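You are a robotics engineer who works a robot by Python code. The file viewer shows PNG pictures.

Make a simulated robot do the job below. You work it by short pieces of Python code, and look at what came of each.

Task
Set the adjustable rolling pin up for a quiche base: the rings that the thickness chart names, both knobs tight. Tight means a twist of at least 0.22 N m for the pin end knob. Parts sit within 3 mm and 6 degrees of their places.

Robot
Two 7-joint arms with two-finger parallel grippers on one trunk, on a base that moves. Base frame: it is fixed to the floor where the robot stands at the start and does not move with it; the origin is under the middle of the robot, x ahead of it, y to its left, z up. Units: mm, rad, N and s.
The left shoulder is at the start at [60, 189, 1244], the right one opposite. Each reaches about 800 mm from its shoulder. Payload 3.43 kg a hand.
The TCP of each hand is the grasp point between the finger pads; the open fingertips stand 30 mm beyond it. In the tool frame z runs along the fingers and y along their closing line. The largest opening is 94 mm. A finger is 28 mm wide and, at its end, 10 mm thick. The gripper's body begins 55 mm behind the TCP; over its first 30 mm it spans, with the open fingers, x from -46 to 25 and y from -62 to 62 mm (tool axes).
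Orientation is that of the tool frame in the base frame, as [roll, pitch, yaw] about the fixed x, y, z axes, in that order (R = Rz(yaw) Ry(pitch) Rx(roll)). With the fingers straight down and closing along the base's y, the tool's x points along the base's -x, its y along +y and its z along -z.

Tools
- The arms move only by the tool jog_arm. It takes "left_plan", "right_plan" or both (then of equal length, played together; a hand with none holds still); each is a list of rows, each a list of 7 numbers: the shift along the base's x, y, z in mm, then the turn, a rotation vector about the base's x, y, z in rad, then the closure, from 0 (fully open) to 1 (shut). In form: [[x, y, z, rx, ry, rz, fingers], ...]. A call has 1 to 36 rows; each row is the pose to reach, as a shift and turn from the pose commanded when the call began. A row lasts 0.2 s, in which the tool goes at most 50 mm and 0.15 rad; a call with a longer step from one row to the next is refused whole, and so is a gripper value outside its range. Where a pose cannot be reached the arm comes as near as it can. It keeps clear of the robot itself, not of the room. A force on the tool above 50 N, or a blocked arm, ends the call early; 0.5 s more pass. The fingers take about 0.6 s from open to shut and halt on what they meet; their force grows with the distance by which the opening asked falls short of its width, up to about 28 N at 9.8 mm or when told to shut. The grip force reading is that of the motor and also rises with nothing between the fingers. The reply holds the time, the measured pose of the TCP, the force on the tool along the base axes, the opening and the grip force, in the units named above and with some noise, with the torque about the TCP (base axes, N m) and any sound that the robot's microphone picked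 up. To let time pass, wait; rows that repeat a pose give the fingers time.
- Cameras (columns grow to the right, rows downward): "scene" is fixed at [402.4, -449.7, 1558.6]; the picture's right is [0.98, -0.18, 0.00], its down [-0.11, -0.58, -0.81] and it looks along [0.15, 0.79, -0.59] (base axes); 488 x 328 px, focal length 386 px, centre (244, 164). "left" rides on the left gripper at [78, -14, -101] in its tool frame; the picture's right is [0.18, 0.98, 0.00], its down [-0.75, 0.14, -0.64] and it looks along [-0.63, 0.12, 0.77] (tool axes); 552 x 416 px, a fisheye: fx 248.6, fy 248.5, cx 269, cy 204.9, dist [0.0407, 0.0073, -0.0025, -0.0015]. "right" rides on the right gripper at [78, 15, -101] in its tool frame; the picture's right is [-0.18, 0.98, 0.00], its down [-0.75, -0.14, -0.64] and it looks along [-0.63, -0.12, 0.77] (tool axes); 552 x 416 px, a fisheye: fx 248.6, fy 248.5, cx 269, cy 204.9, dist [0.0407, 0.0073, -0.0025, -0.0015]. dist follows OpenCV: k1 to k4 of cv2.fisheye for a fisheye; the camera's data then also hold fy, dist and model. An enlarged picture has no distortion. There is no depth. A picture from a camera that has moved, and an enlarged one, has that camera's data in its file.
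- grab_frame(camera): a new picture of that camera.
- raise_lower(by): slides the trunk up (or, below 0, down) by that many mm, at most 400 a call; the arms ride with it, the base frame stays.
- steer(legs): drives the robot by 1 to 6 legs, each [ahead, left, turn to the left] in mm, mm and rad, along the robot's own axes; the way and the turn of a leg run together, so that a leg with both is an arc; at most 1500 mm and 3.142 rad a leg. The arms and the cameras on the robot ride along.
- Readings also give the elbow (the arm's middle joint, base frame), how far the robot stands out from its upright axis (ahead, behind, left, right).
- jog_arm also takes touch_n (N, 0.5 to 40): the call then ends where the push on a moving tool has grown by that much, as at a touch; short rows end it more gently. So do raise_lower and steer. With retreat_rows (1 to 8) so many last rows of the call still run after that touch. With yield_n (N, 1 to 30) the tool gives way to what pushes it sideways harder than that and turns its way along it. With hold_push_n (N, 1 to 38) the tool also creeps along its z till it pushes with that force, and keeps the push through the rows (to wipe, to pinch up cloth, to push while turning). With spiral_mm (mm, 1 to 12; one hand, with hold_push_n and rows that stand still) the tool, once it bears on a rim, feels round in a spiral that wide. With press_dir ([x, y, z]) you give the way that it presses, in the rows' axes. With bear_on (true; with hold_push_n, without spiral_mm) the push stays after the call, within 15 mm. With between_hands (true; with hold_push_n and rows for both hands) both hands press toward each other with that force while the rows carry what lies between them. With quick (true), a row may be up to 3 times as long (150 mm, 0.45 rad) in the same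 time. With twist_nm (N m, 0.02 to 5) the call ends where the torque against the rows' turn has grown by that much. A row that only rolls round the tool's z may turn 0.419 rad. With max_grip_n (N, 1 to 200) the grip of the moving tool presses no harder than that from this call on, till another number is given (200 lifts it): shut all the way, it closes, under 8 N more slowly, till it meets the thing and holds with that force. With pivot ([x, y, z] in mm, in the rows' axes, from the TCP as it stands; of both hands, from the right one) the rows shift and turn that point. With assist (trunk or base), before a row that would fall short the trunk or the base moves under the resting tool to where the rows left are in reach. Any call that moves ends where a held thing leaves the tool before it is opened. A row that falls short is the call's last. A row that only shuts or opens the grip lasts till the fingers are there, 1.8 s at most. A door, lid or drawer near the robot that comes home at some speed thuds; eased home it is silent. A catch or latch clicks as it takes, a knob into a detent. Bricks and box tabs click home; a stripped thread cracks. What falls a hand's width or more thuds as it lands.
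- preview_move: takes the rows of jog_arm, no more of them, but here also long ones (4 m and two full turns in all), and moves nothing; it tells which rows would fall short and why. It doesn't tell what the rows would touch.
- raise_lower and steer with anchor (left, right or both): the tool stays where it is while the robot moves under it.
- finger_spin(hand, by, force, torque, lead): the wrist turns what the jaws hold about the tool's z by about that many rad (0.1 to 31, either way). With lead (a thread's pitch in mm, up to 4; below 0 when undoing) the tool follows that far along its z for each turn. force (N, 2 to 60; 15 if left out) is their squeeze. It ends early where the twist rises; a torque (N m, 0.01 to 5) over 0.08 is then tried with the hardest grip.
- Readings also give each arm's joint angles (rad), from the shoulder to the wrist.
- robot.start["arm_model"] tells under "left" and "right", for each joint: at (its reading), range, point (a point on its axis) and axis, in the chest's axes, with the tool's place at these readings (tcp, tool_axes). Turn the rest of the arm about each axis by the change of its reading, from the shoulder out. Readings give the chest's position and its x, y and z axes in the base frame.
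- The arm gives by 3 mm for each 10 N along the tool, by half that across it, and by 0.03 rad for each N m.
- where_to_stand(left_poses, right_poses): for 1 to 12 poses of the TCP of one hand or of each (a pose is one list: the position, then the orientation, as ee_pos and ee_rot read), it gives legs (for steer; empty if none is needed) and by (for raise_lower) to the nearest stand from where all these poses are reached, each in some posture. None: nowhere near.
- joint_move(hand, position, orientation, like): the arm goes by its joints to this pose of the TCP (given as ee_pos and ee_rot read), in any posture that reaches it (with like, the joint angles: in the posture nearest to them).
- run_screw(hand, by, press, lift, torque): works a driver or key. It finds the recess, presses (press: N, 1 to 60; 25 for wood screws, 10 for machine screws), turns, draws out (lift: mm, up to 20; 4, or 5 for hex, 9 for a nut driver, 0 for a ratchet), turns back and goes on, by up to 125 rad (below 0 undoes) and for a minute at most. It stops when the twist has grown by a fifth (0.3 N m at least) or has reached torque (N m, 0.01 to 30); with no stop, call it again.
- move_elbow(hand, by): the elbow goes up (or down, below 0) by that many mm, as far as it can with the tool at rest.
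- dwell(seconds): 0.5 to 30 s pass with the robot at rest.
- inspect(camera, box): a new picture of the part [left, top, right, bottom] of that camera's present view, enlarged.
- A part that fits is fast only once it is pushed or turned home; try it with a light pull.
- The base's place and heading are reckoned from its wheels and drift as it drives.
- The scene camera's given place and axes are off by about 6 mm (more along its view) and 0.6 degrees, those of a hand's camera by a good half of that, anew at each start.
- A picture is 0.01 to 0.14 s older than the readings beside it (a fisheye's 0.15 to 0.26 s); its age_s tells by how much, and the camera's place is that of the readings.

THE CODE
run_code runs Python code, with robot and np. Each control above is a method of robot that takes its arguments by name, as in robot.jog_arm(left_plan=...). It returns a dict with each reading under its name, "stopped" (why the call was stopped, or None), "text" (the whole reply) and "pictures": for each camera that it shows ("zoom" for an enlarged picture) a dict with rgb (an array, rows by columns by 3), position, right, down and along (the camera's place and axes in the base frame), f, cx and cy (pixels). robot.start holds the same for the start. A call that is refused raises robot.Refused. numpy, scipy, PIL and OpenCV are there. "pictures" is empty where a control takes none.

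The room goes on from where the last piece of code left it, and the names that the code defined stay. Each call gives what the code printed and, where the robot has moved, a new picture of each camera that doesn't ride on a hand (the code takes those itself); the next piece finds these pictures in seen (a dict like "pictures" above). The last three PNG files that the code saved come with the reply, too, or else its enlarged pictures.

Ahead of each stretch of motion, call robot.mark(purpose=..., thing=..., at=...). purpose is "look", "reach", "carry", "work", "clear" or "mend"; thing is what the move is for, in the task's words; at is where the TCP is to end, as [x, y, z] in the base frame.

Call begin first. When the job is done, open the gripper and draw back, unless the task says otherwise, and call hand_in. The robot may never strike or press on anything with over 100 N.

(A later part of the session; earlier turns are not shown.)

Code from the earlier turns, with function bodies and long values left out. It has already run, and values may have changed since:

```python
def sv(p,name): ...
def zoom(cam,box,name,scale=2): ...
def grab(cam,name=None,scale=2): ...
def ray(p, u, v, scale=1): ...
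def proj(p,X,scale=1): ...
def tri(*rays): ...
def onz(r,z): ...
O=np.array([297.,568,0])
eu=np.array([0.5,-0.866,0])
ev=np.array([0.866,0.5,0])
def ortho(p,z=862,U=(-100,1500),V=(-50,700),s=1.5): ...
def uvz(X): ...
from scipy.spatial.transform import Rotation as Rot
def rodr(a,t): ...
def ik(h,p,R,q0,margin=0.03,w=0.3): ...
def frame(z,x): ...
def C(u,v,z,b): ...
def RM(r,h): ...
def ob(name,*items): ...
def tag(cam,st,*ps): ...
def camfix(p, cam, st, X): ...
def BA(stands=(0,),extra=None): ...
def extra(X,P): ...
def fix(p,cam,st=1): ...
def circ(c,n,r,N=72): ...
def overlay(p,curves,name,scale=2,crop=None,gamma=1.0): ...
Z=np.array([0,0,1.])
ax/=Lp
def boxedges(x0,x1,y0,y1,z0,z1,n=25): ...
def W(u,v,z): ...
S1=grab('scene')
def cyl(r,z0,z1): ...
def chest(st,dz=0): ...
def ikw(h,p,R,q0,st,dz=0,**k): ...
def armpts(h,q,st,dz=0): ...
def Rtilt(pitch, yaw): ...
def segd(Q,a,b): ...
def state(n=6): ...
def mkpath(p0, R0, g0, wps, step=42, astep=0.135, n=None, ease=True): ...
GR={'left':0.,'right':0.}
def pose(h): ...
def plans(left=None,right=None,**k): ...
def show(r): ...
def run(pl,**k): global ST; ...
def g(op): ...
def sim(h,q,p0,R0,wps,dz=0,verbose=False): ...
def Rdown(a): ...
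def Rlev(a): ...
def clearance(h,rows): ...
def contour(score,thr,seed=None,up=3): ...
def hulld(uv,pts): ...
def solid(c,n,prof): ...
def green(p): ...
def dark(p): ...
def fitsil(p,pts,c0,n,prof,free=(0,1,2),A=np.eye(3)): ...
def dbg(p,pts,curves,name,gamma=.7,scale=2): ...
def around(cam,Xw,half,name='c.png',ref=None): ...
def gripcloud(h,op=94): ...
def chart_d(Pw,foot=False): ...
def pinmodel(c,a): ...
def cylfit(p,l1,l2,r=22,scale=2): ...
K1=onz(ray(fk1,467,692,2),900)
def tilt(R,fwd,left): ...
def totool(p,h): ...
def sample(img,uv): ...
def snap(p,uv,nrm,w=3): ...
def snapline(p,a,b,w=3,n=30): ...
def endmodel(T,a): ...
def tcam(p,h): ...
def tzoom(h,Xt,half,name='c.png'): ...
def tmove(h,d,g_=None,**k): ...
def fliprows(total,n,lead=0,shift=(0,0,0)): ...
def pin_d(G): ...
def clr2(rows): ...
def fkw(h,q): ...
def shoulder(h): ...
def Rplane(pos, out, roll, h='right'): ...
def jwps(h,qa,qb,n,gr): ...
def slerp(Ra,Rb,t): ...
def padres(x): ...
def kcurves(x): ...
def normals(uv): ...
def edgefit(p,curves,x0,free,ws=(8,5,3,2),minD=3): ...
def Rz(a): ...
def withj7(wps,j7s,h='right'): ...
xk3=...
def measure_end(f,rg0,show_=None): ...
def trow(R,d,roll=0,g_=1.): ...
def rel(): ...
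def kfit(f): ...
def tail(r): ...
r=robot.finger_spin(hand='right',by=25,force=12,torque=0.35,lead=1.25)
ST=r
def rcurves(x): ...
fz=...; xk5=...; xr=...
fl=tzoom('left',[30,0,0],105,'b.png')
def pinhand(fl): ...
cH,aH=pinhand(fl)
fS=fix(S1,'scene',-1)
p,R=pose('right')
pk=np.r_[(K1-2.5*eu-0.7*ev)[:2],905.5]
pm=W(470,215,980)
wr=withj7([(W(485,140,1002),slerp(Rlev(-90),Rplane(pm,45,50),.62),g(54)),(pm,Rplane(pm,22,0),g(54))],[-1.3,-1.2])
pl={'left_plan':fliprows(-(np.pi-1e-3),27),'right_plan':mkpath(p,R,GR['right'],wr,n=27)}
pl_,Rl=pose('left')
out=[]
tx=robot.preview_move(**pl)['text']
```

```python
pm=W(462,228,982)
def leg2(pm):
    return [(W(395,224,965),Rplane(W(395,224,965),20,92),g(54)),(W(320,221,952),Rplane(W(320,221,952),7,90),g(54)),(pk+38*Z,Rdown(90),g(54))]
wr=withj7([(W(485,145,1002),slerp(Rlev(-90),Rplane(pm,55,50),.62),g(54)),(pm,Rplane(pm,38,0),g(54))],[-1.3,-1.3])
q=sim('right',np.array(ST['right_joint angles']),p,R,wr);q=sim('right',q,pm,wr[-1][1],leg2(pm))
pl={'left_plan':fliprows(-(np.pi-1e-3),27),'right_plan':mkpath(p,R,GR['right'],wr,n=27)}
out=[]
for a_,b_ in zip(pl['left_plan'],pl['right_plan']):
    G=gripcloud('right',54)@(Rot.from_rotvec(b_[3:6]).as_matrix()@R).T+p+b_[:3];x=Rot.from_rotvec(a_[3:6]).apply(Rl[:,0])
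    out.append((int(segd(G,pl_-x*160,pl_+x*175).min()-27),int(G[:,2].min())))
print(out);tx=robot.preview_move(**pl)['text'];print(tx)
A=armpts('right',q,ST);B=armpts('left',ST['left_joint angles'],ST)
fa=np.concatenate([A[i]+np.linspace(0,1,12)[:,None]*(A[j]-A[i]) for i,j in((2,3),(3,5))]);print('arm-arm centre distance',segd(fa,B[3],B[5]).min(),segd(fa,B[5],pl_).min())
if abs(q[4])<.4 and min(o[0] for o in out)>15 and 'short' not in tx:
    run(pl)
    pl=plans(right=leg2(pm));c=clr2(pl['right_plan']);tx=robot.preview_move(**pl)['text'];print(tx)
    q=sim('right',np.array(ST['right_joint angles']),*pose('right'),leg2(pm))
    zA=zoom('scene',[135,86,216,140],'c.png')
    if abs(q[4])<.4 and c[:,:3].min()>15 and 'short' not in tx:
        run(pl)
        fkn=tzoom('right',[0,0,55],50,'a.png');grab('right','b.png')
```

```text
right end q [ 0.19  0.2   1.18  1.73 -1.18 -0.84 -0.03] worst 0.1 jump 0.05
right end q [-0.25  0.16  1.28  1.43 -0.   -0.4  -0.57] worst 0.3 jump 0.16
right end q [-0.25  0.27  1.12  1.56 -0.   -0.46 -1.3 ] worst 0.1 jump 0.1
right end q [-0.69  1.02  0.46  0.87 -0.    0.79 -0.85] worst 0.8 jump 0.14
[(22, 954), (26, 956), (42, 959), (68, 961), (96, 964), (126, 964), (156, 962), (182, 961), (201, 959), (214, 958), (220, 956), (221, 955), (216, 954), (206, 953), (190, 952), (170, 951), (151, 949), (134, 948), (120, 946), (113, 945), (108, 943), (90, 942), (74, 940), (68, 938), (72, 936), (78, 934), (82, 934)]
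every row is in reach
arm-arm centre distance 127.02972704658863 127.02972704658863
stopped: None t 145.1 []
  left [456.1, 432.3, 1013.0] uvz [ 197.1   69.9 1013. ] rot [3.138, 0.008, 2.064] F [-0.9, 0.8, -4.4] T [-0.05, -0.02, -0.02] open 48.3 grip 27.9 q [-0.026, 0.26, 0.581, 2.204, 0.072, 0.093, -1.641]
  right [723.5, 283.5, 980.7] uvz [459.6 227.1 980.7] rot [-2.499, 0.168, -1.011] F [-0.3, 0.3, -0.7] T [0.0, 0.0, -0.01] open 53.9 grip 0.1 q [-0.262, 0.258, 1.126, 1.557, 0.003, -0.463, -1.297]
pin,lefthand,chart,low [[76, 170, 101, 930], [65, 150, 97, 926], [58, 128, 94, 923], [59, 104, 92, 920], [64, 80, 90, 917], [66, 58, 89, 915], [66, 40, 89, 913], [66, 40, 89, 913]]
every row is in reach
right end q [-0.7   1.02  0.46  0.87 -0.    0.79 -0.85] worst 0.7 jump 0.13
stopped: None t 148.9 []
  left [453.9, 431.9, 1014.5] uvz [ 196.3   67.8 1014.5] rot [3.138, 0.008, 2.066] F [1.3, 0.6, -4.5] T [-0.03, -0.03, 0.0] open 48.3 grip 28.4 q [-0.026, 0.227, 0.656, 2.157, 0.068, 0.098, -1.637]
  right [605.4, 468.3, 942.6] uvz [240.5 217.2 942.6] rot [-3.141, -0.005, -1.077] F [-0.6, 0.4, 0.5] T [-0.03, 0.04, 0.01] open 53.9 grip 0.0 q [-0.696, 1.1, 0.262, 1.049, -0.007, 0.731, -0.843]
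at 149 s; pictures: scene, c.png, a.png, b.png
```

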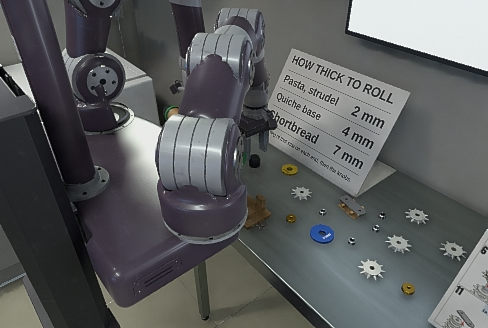

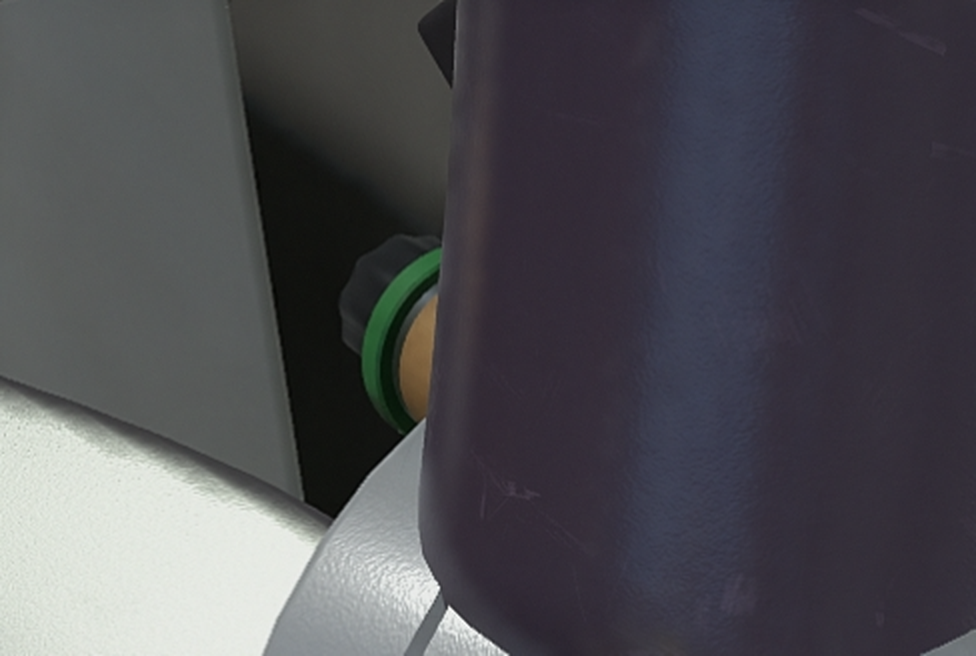

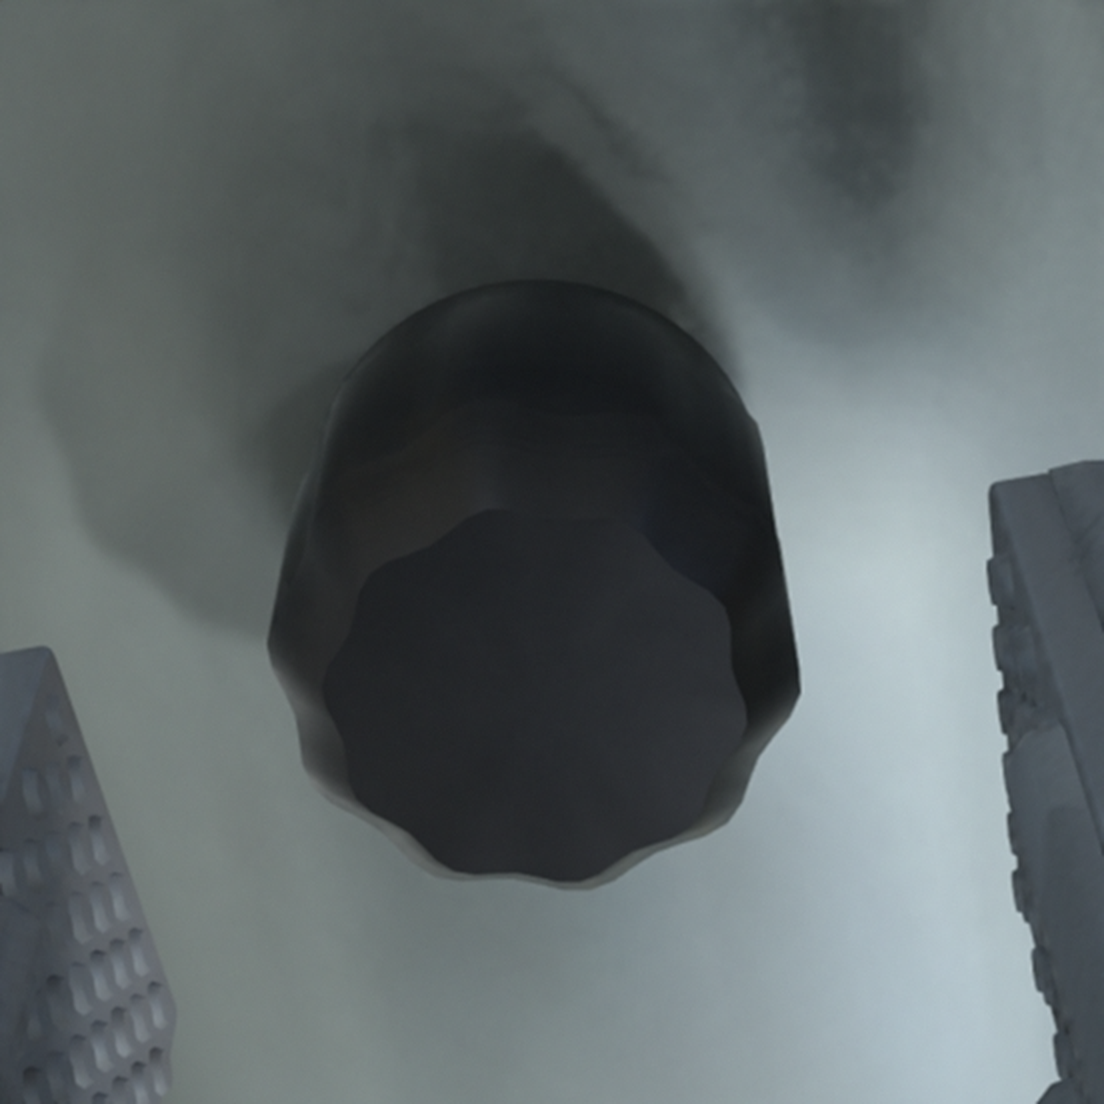

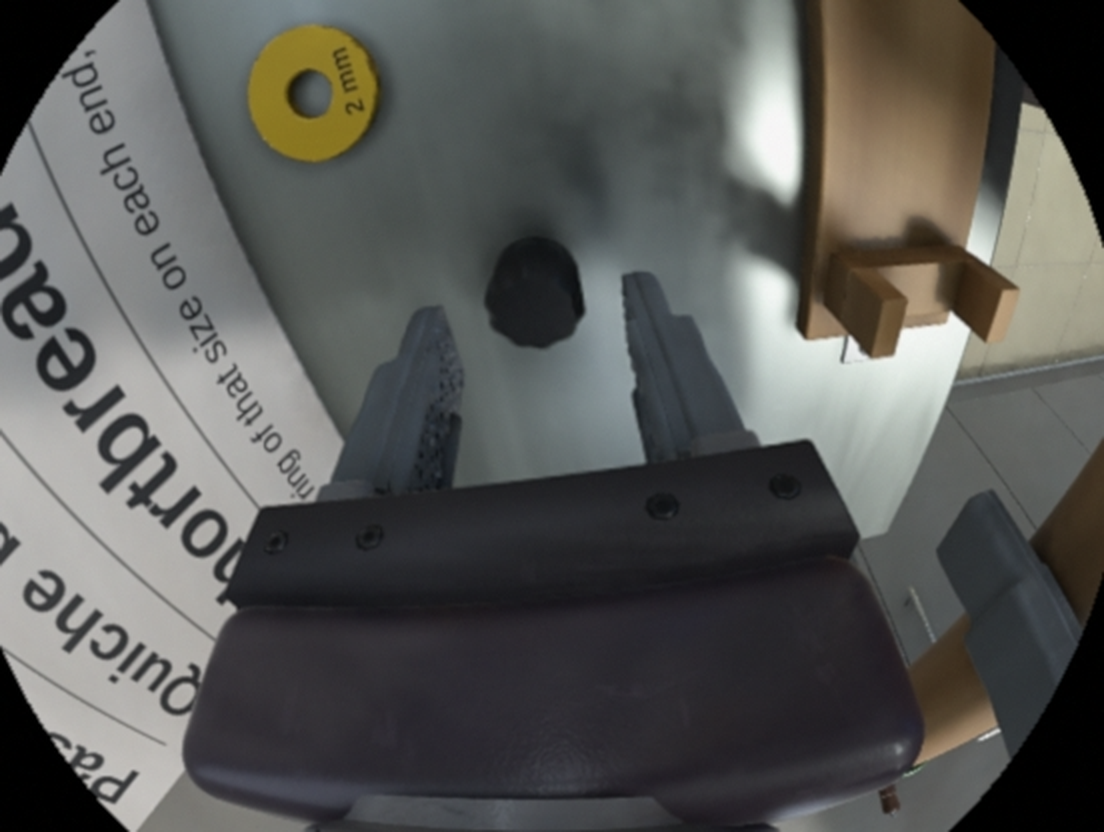

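```python
xk,e,n=edgefit(fkn,kcurves,[-2.3,-1.3,42.5,np.radians(106),13.318,16.613,29.947],(0,1,2,3));print(xk,e,np.degrees(xk[3]))
p,R=pose('right')
pl=plans(right=[(p+R@np.array([xk[0]-1.0,xk[1],xk[2]-5.5]),Rdown(90)@Rz(xk[3]-np.radians(108)),g(46))],step=20)
pl['right_plan']+=[pl['right_plan'][-1][:6]+[1.0]]
r=run(pl)
p,R=pose('right');pl_,Rl=pose('left');aw=Rl@aH
RingA=pl_-aw*158+2*Z;pStand=RingA-aw*92
robot.mark(purpose='carry',thing='second pin end knob to the stud',at=(RingA-aw*45).round(1).tolist())
w1=W(330,215,950);w2=W(425,205,978)
wr=[(p+25*Z+10*eu,R,1),(w1,Rplane(w1,12,0),1),(w2,Rplane(w2,30,0),1),(W(468,140,1004),slerp(Rlev(-90),Rplane(w2,45,50),.62),1),(pStand,frame(aw,Z),1)]
wr=withj7(wr,[-0.95,-1.6,-2.4,-2.6,-2.75])
q=sim('right',np.array(ST['right_joint angles']),p,R,wr)
pl=plans(right=wr);c=clr2(pl['right_plan']);tx=robot.preview_move(**pl)['text'];print(tx)
if 31<r['right_opening']<36 and 'short' not in tx and c[:,:3].min()>15:
    run(pl)
    fz=tzoom('right',[0,0,75],70,'a.png');T,a,c=measure_end(fz,[0,0,95])
    fkn=tzoom('right',[0,0,20],55,'b.png');xk3,e,n=kfit(fkn);print(xk3,e,n);overlay(fkn,kcurves(xk3),'b.png',gamma=.6)
    fe=tzoom('right',T+10*Z,40,'c.png');overlay(fe,endmodel(T,a)[:3],'c.png')
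```

```text
[-1.937 -1.457 42.148  1.858 13.318 16.613 29.947] 0.1755823471367005 106.47233196388302
stopped: None t 150.9 []
  left [453.8, 432.4, 1014.4] uvz [ 195.8   68.  1014.4] rot [3.138, 0.008, 2.066] F [0.4, -0.2, -4.4] T [-0.07, -0.04, 0.02] open 48.3 grip 28.1 q [-0.026, 0.227, 0.656, 2.157, 0.068, 0.098, -1.639]
  right [607.0, 473.3, 905.5] uvz [237.  221.1 905.5] rot [-3.138, 0.001, -1.05] F [0.5, -0.3, 0.2] T [-0.04, -0.01, 0.04] open 32.4 grip 28.2 q [-0.696, 1.216, 0.248, 0.96, -0.003, 0.712, -0.874]
right end q [-0.68  1.12  0.27  1.04 -0.    0.71 -0.02] worst 0.0 jump 0.05
right end q [-0.54  0.77  0.51  1.45 -0.    0.21 -0.13] worst 0.1 jump 0.09
right end q [-0.35 -0.06  1.63  1.1  -0.31 -0.04  0.12] worst 2.1 jump 0.28
right end q [ 0.14  0.17  1.19  1.67 -1.35 -0.78  0.45] worst 0.7 jump 0.16
right end q [ 0.35  0.69  1.2   1.37 -1.89 -1.52 -0.07] worst 0.0 jump 0.05
right end q [ 0.35  0.49  1.55  1.06 -1.9  -1.57 -2.61] worst 4.7 jump 0.27
pin,lefthand,chart,low [[70, 52, 90, 898], [64, 50, 92, 906], [59, 51, 93, 910], [54, 64, 96, 912], [51, 80, 98, 914], [49, 91, 102, 916], [46, 96, 105, 919], [43, 100, 108, 922], [47, 108, 111, 925], [55, 120, 116, 929], [53, 129, 121, 932], [50, 136, 127, 937], [54, 148, 131, 941], [63, 164, 138, 945], [63, 177, 146, 949], [67, 185, 157, 953], [77, 192, 169, 958], [85, 201, 181, 962], [80, 201, 192, 966], [70, 196, 203, 969], [61, 191, 215, 973], [52, 186, 229, 977], [46, 182, 241, 979], [42, 179, 247, 971], [39, 174, 254, 964], [37, 172, 257, 961]]
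every row is in reach
stopped: None t 156.5 []
  left [454.6, 433.1, 1012.9] uvz [ 195.6   69.  1012.9] rot [3.138, 0.008, 2.066] F [-1.1, -0.6, -5.0] T [-0.07, -0.05, -0.02] open 48.3 grip 28.0 q [-0.024, 0.216, 0.684, 2.136, 0.068, 0.101, -1.639]
  right [570.6, 210.9, 1022.3] uvz [ 446.    58.4 1022.3] rot [-1.609, -1.079, 0.525] F [0.9, 0.6, -0.4] T [0.0, 0.01, 0.02] open 32.4 grip 27.9 q [0.353, 0.538, 1.463, 1.15, -1.894, -1.55, -2.662]
ring [-0.76  -5.305 99.068] 0.4 pin axis [-1.685 -5.033 99.068] [-0.012 -0.031  0.999] stud tip [-0.24  -5.196 88.866]
[ 2.222  0.075  6.486  1.274 13.318 16.613 29.947] 0.1861122180065493 128
at 156 s; pictures: scene, a.png, b.png, c.png
```

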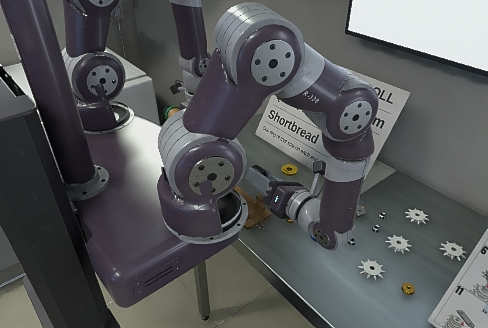

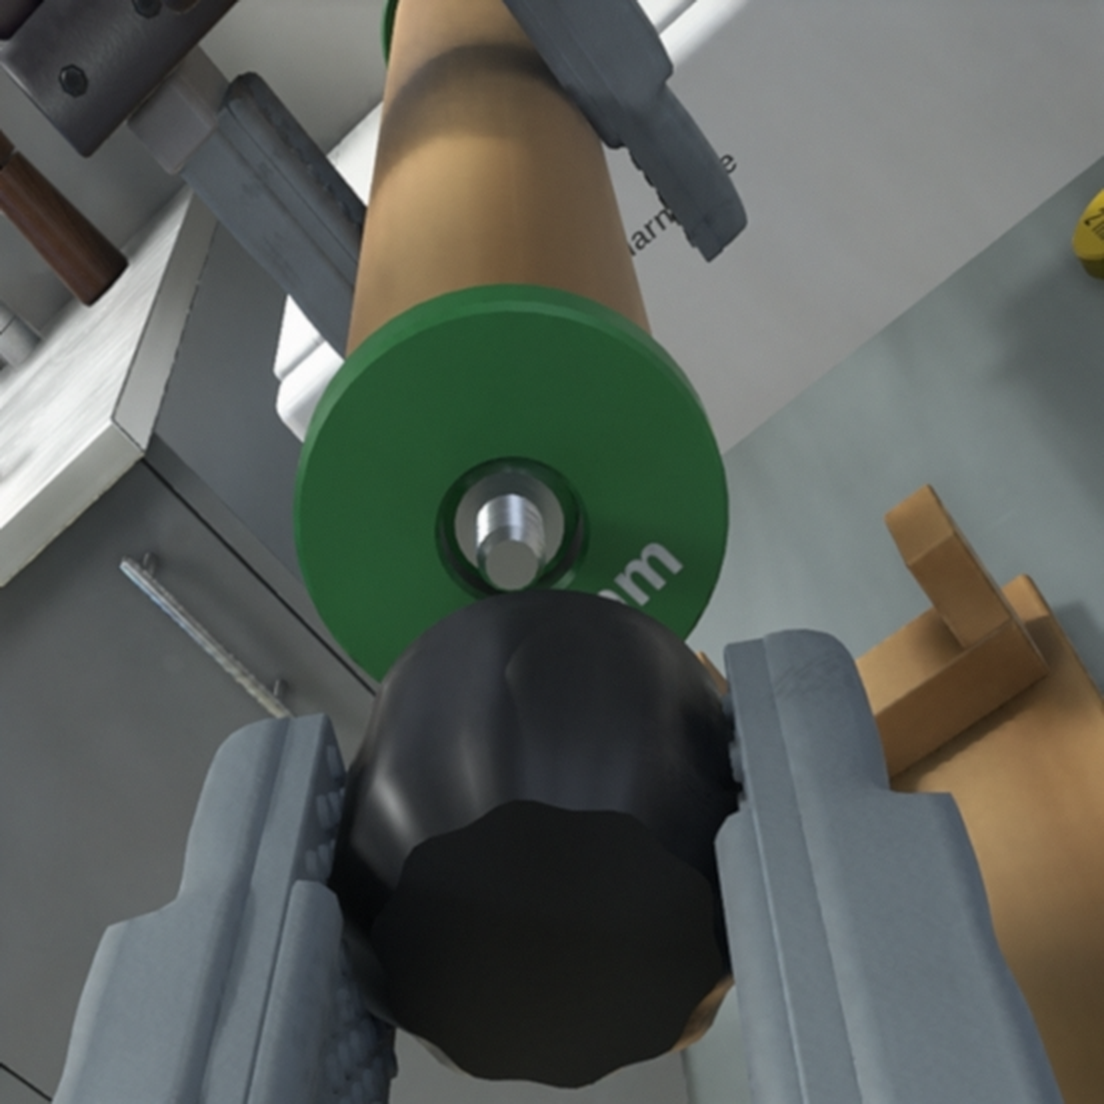

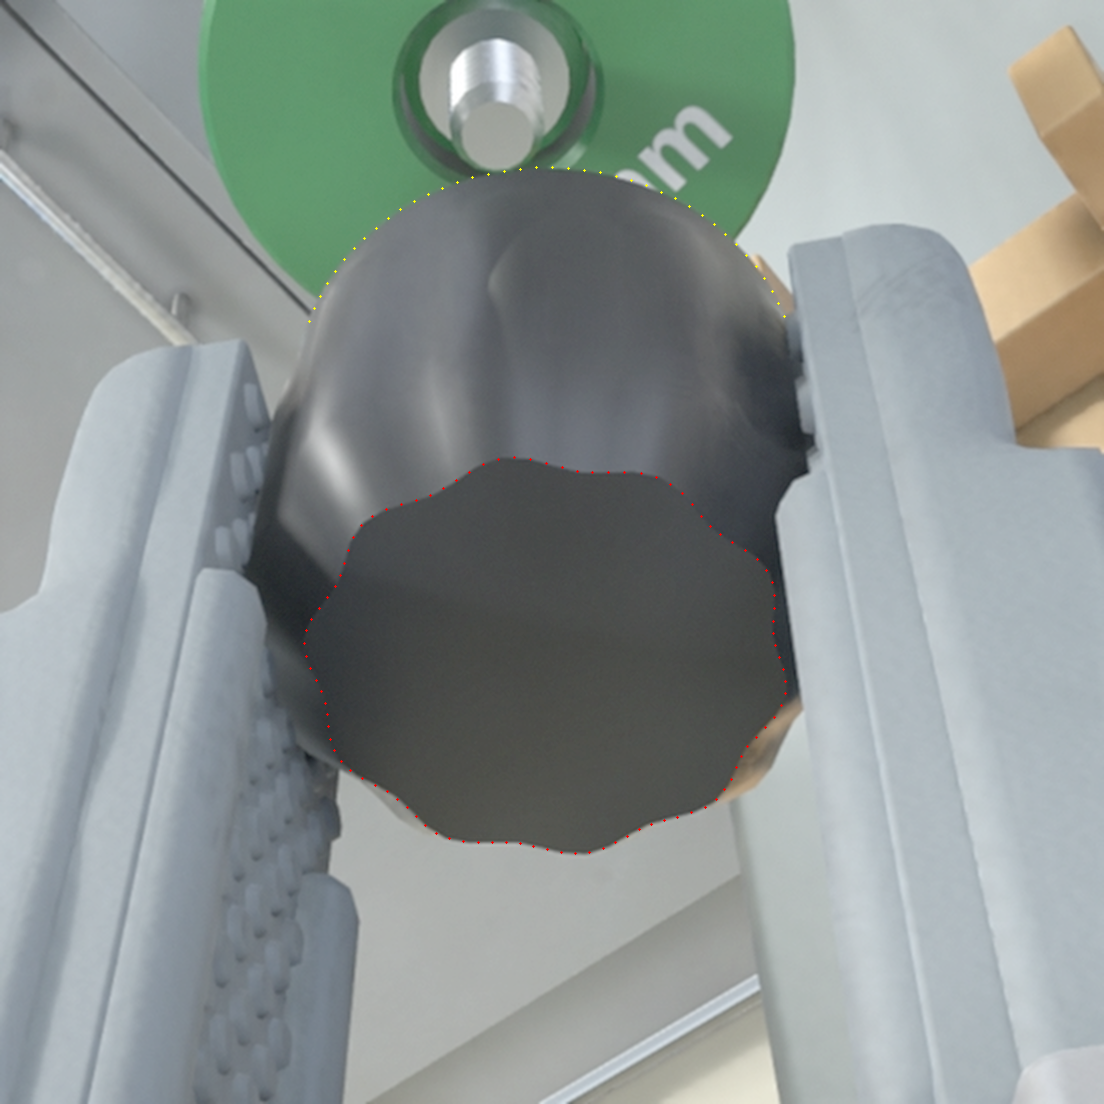

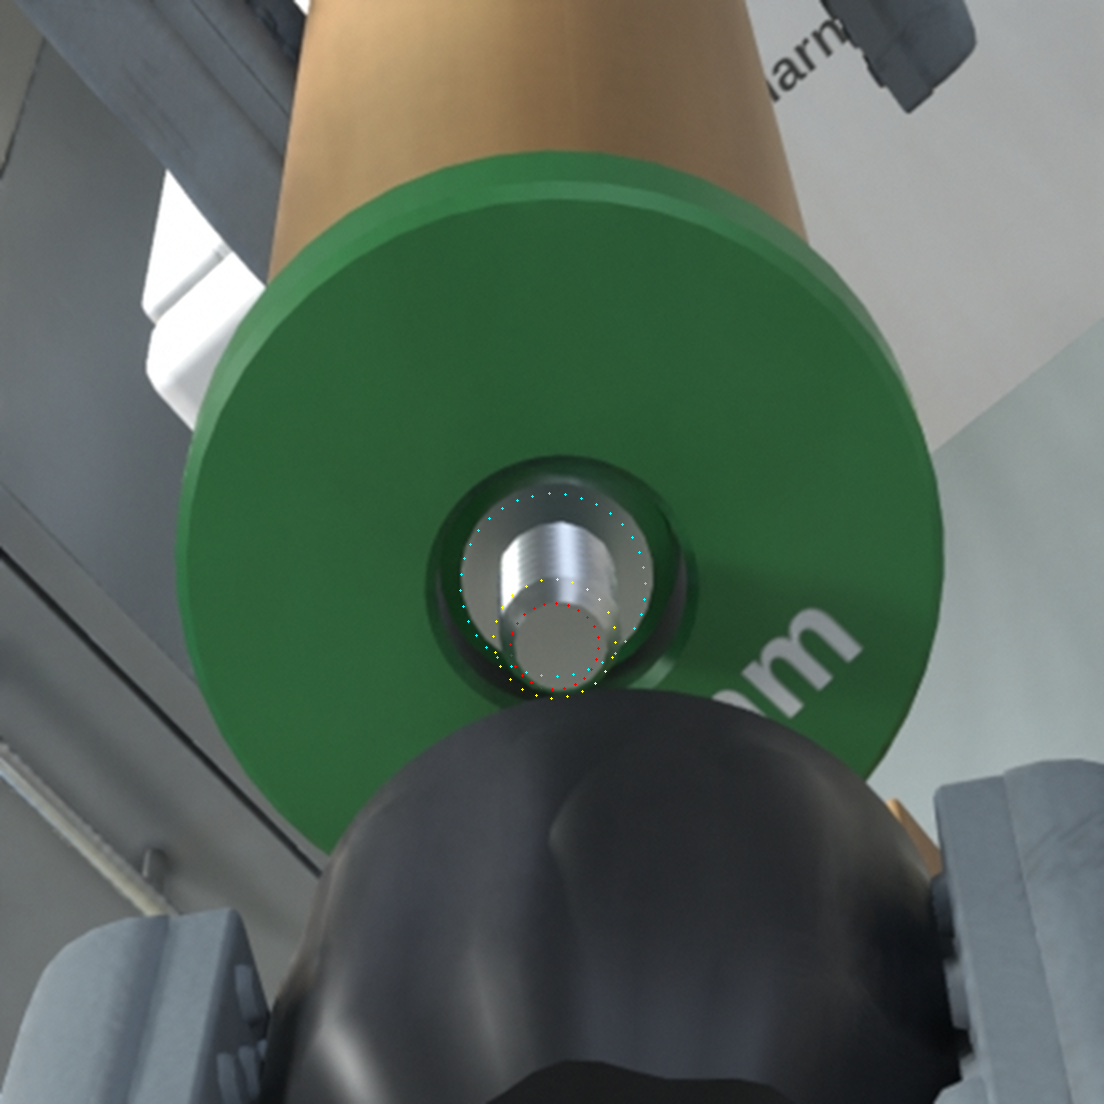

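```python
p,R=pose('right');pl_,Rl=pose('left');aw=Rl@aH
c,a=cylfit(fe,snapline(fe,(310,10),(271,270)),snapline(fe,(745,10),(806,230)),scale=1);a*=np.sign(a[2]);print(a,R.T@aw,c+a*(T[2]-c[2])/a[2],T)
kb=xk3[:3]+np.array([-1.9,-0.3,33.3])
Tw=p+R@(T+[0,.2,0])
Rn=frame(aw,(R@Rz(-0.15))[:,0]);pn=Tw-Rn@(kb+5*Z)
run(plans(right=[(pn,Rn,1)],step=16))
fz=tzoom('right',[0,0,55],68,'a.png');T,a,c=measure_end(fz,[0,0,54],'a.png');d=T-kb;print('knob mouth to stud',d)
if np.hypot(d[0],d[1])<2.5 and d[2]>2:
    p,R=pose('right')
    robot.mark(purpose='work',thing='second pin end knob, set on the stud and screw on',at=(p+R@np.array([0,0,15.])).round(1).tolist())
    run({'right_plan':[trow(R,[d[0]*.8,d[1]*.8,z]) for z in np.arange(1,d[2]+12,1.5)]},touch_n=3.5)
    fz=tzoom('right',[0,0,45],68,'b.png');T,a,c=measure_end(fz,[0,0,46],'b.png');print('knob mouth to stud',T-kb,'went',R.T@(pose('right')[0]-p))
```

```text
[ 0.024 -0.038  0.999] [ 0.001 -0.001  1.   ] [ 0.064 -4.773 88.866] [-0.24  -5.196 88.866]
stopped: None t 157.8 []
  left [454.4, 433.2, 1012.9] uvz [ 195.4   68.9 1012.9] rot [3.138, 0.008, 2.066] F [-0.4, 0.0, -3.9] T [-0.07, -0.02, -0.01] open 48.3 grip 28.3 q [-0.024, 0.216, 0.684, 2.136, 0.068, 0.101, -1.639]
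  right [546.2, 246.6, 1021.8] uvz [ 402.9   55.1 1021.8] rot [-1.627, -1.225, 0.546] F [0.2, -0.7, -0.3] T [-0.02, 0.01, 0.0] open 32.4 grip 28.0 q [0.176, 0.496, 1.52, 1.159, -1.723, -1.548, -2.831]
ring [-0.836  6.742 53.416] 0.35 pin axis [-0.043  6.724 53.416] [ 0.004 -0.     1.   ] stud tip [-0.451  6.592 43.208]
knob mouth to stud [-0.773  6.817  3.422]
at 158 s; pictures: scene, a.png
```

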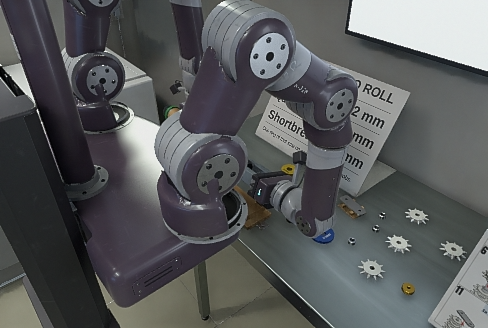

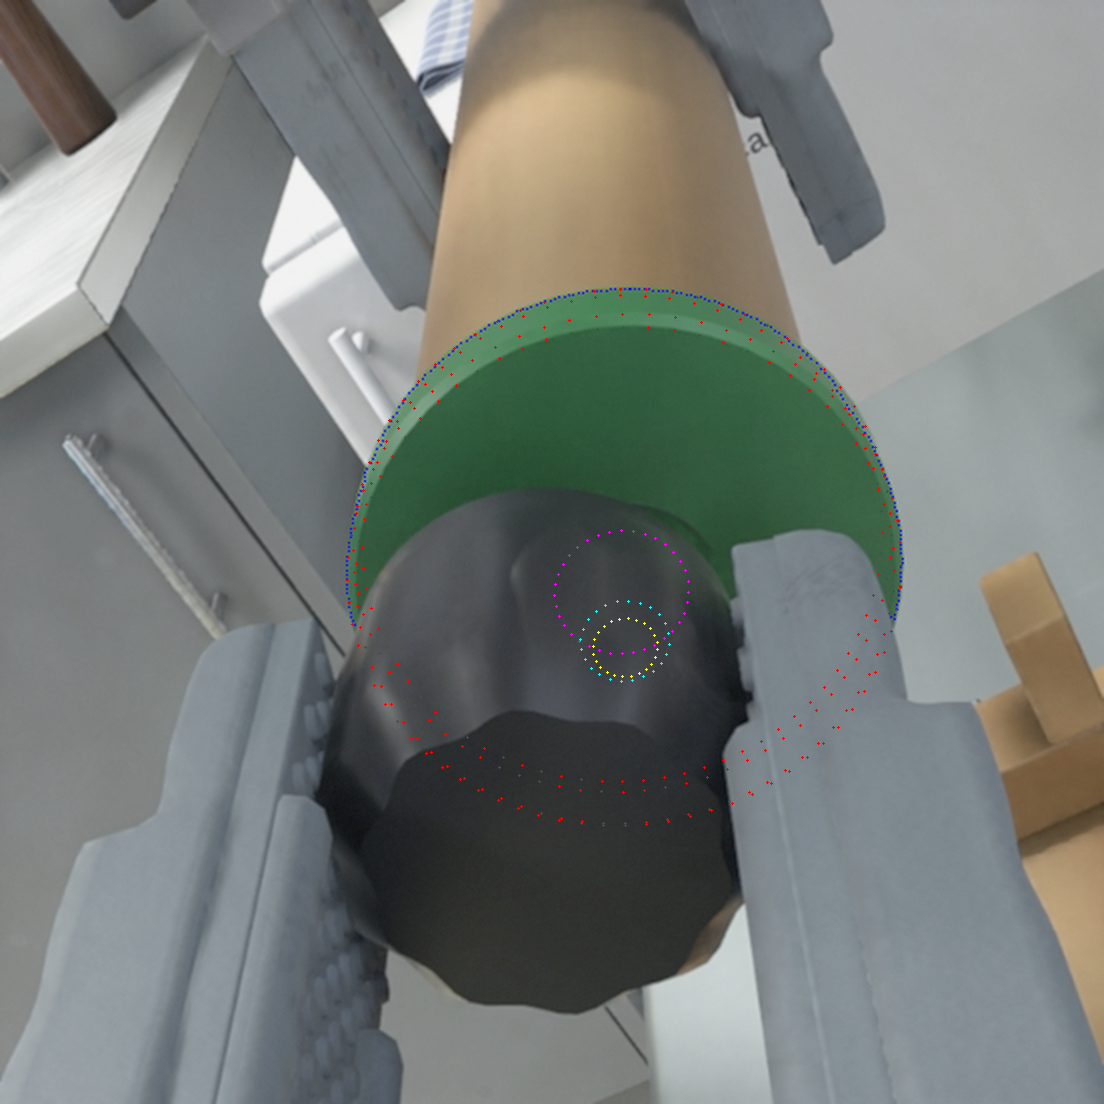

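```python
p,R=pose('right')
run({'right_plan':[trow(R,[d[0]*.6,d[1]*.55,0]),trow(R,[d[0],d[1]*.92,0])]})
fz=tzoom('right',[0,0,55],68,'a.png');T,a,c=measure_end(fz,[0,0,54],'a.png');d=T-kb;print('knob mouth to stud',d)
if np.hypot(d[0],d[1])<2.5 and d[2]>1:
    p,R=pose('right')
    robot.mark(purpose='work',thing='second pin end knob, set on the stud and screw on',at=(p+R@np.array([0,0,14.])).round(1).tolist())
    run({'right_plan':[trow(R,[d[0]*.8,d[1]*.8,z]) for z in np.arange(.5,d[2]+12,1.5)]},touch_n=3.5)
    fz=tzoom('right',[0,0,45],68,'b.png');T,a,c=measure_end(fz,[0,0,46],'b.png');print('knob mouth to stud',T-kb,'went',R.T@(pose('right')[0]-p))
```

```text
stopped: None t 158.7 []
  left [454.4, 433.2, 1012.9] uvz [ 195.4   68.9 1012.9] rot [3.138, 0.008, 2.066] F [0.4, 0.1, -3.9] T [-0.09, -0.04, 0.01] open 48.3 grip 27.7 q [-0.024, 0.216, 0.684, 2.136, 0.068, 0.101, -1.639]
  right [551.7, 249.3, 1019.9] uvz [ 403.3   61.2 1019.9] rot [-1.625, -1.225, 0.544] F [0.2, 0.1, -0.4] T [-0.02, 0.02, 0.0] open 32.4 grip 27.6 q [0.175, 0.515, 1.51, 1.14, -1.719, -1.55, -2.819]
ring [-1.22   1.254 53.148] 0.39 pin axis [-0.298  1.27  53.148] [ 0.003 -0.     1.   ] stud tip [-0.825  1.106 42.94 ]
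knob mouth to stud [-1.147  1.331  3.154]
stopped: stopped in row 8 (right hand): the force on the tool changed by as much as was asked; the commanded pose now lies on the row's line, as far along as the tool got t 160.7 []
  left [454.4, 433.2, 1012.9] uvz [ 195.4   68.9 1012.9] rot [3.138, 0.008, 2.066] F [-0.9, 0.4, -4.8] T [-0.07, -0.04, 0.03] open 48.3 grip 27.7 q [-0.024, 0.216, 0.684, 2.136, 0.068, 0.099, -1.639]
  right [548.3, 257.0, 1017.4] uvz [ 395.    62.1 1017.4] rot [-1.618, -1.224, 0.541] F [0.5, -0.5, -1.2] T [0.02, 0.01, 0.0] open 32.4 grip 27.9 q [0.138, 0.527, 1.508, 1.129, -1.684, -1.552, -2.82]
ring [-0.248 -0.31  45.697] 0.38 pin axis [ 1.204 -0.27  45.697] [0. 0. 1.] stud tip [ 0.17  -0.463 35.49 ]
knob mouth to stud [-0.152 -0.238 -4.296] went [-1.987  1.405  8.437]
at 161 s; pictures: scene, a.png, b.png
```

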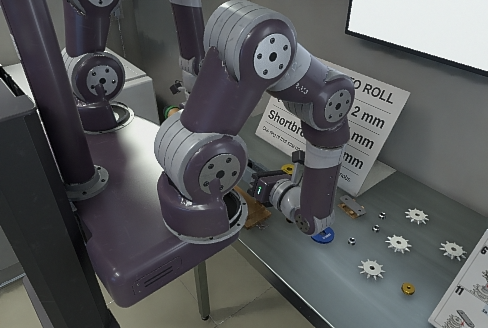

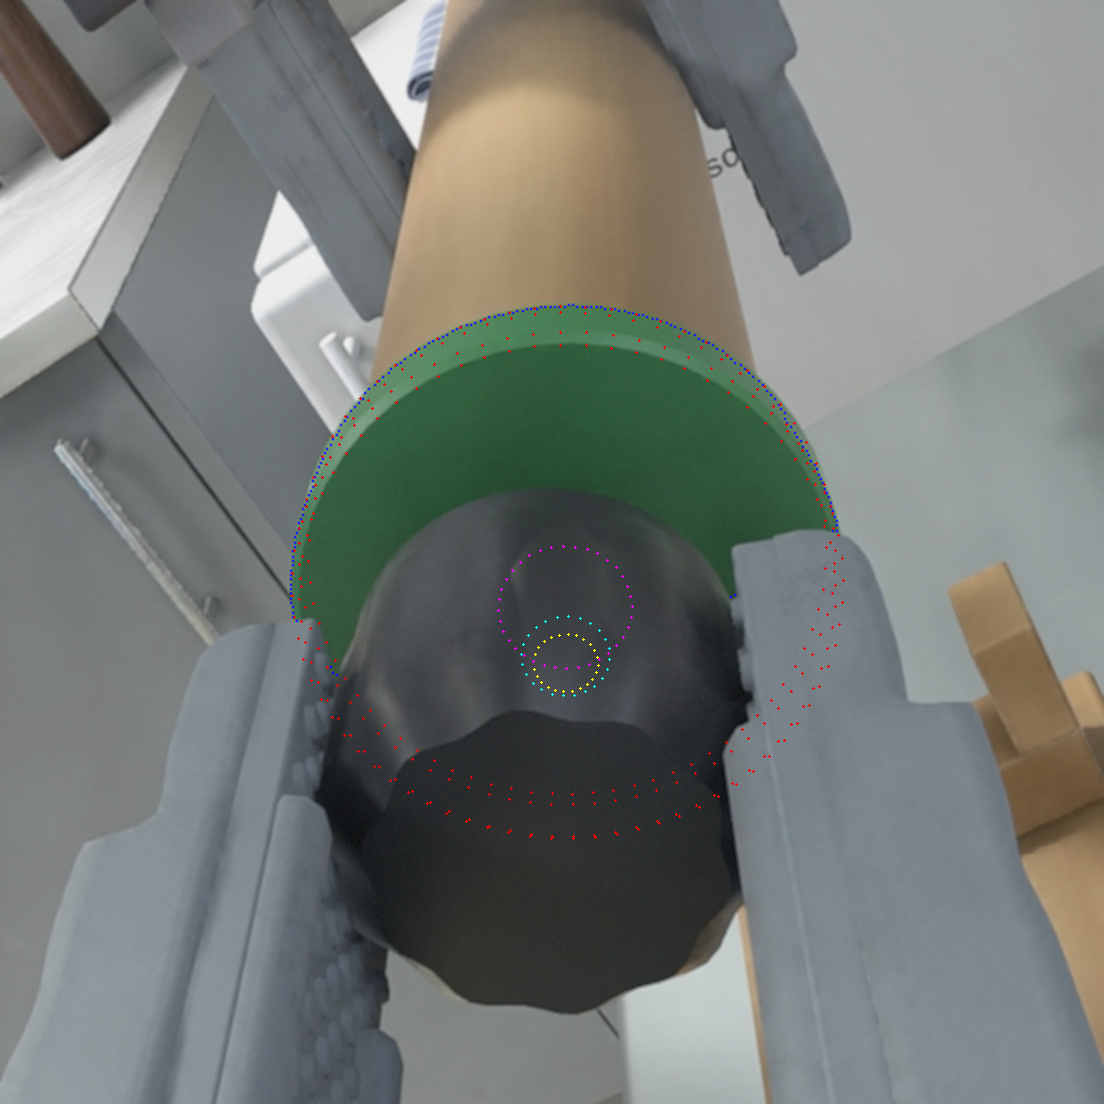

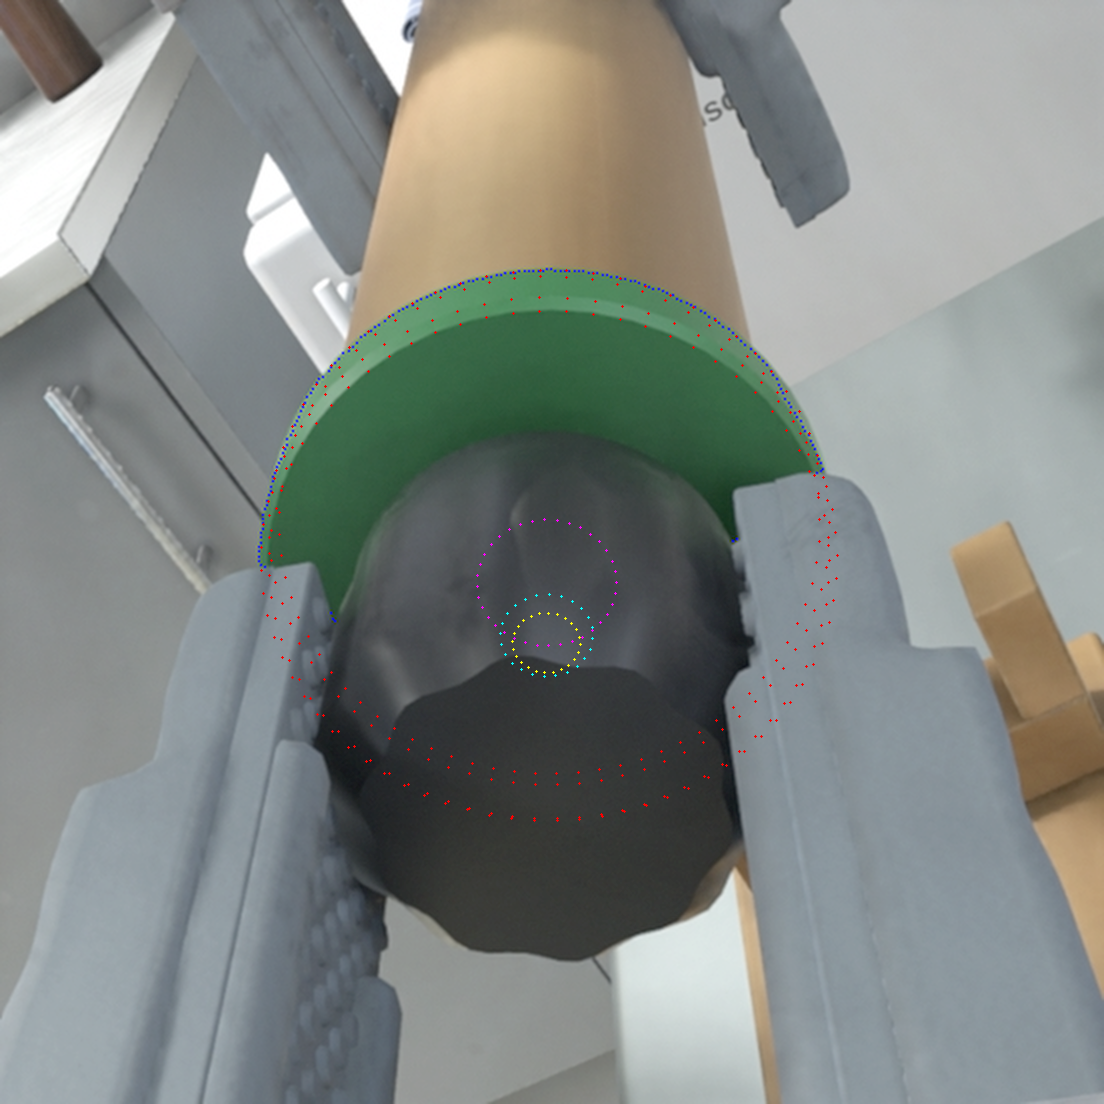

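```python
p,R=pose('right')
tot=2.85-ST['right_joint angles'][6]
rows=[trow(R,[0,0,0],0)]+[trow(R,[0,0,0],t) for t in np.linspace(0,tot,17)[1:]]
r=run({'right_plan':rows},hold_push_n=4,twist_nm=0.2)
fz=tzoom('right',[0,0,45],68,'a.png');T1,a,c=measure_end(fz,[0,0,45])
if not r['stopped']:
    p,R=pose('right')
    r=run({'right_plan':[trow(R,[0,0,z]) for z in (-1.8,-3.6)]});pull=(np.array(r['right_force'])-np.array(r['left_force']))@R[:,2]/2
    fz=tzoom('right',[0,0,45],68,'a.png');T2,a,c=measure_end(fz,[0,0,45]);print('pull',pull,'gap change',T2[2]-T1[2])
    if pull>1.8 and abs(T2[2]-T1[2])<.8:
        run({'right_plan':[trow(R,[0,0,1.9])]})
        r=robot.finger_spin(hand='right',by=28,force=12,torque=0.35,lead=1.25);ST=r;tail(r)
        fz=tzoom('right',[0,0,30],56,'c.png')
        xk5,e2,n2=kfit(fz);xr,e,n=edgefit(fz,rcurves,[xk5[0]-1.5,xk5[1],xk5[2]+33.5,2.2],(0,1,2));print(xr,e,xk5[:4],e2,'ring face - knob top',xr[2]-xk5[2])
        overlay(fz,list(rcurves(xr))+list(kcurves(xk5)),'a.png',gamma=.6)
```

```text
stopped: None t 164.6 []
  left [454.4, 431.4, 1013.0] uvz [ 197.   68. 1013.] rot [3.141, 0.008, 2.061] F [-3.5, 2.7, -4.4] T [-0.15, -0.05, -0.11] open 48.3 grip 28.1 q [-0.023, 0.213, 0.688, 2.136, 0.079, 0.103, -1.656]
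  right [547.5, 259.1, 1018.0] uvz [ 392.8   62.5 1018. ] rot [1.618, -1.303, -2.694] F [2.1, -4.0, 0.3] T [0.15, 0.04, 0.01] open 32.4 grip 28.0 q [0.133, 1.086, 0.559, 1.855, -1.665, -1.524, 2.515]
ring [-0.143 -0.588 44.228] 0.27 pin axis [ 1.262 -0.075 44.228] [-0.003 -0.001  1.   ] stud tip [ 0.326 -0.456 34.023]
stopped: None t 165.2 []
  left [455.1, 430.9, 1012.8] uvz [ 197.8   68.4 1012.8] rot [3.138, 0.008, 2.059] F [-0.1, -3.4, -4.2] T [-0.15, -0.1, -0.23] open 48.3 grip 27.5 q [-0.026, 0.209, 0.689, 2.136, 0.094, 0.101, -1.67]
  right [547.4, 258.4, 1017.3] uvz [ 393.3   62.  1017.3] rot [1.622, -1.301, -2.702] F [-0.8, 5.0, -0.9] T [0.04, 0.06, -0.06] open 32.4 grip 28.1 q [0.138, 1.082, 0.562, 1.859, -1.667, -1.52, 2.51]
ring [-0.164 -0.543 44.197] 0.29 pin axis [ 1.275 -0.161 44.197] [-0.004  0.     1.   ] stud tip [ 0.311 -0.424 33.991]
pull 3.8443982343722767 gap change -0.03168614309656448
stopped: None t 165.8 []
  left [454.9, 431.4, 1012.9] uvz [ 197.2   68.4 1012.9] rot [3.138, 0.011, 2.057] F [-2.1, -1.3, -3.9] T [-0.18, -0.09, -0.28] open 48.3 grip 28.0 q [-0.023, 0.209, 0.691, 2.136, 0.101, 0.101, -1.682]
  right [546.9, 258.7, 1017.6] uvz [ 392.8   61.8 1017.6] rot [1.623, -1.299, -2.704] F [1.4, 1.3, -0.2] T [0.05, 0.01, -0.16] open 32.4 grip 27.8 q [0.136, 1.08, 0.562, 1.861, -1.663, -1.52, 2.506]
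stopped: the twist at the wrist rose to the torque asked for t 225.3 []
  left [455.9, 431.3, 1013.9] uvz [ 197.8   69.3 1013.9] rot [3.138, 0.005, 2.065] F [0.3, -1.4, -4.0] T [-0.01, -0.01, 0.0] open 48.3 grip 28.6 q [-0.026, 0.216, 0.682, 2.138, 0.056, 0.098, -1.627]
  right [545.0, 260.7, 1018.4] uvz [ 390.1   61.1 1018.4] rot [-1.582, 0.237, 0.488] F [0.0, 0.1, 0.2] T [0.01, -0.02, 0.0] open 50.5 grip 0.0 q [0.12, 0.731, 1.166, 1.421, -1.658, -1.545, -1.511]
['fingers rolled: 19.74', 'strokes: 10', 'stopped: the twist at the wrist rose to the torque asked for']
[ 0.388 -0.098 39.667  2.2  ] 0.26978401902371396 [ 1.614 -0.316  6.926  1.898] 0.18941790970343086 ring face - knob top 32.740760226433146
at 225 s; pictures: scene, c.png, a.png
```

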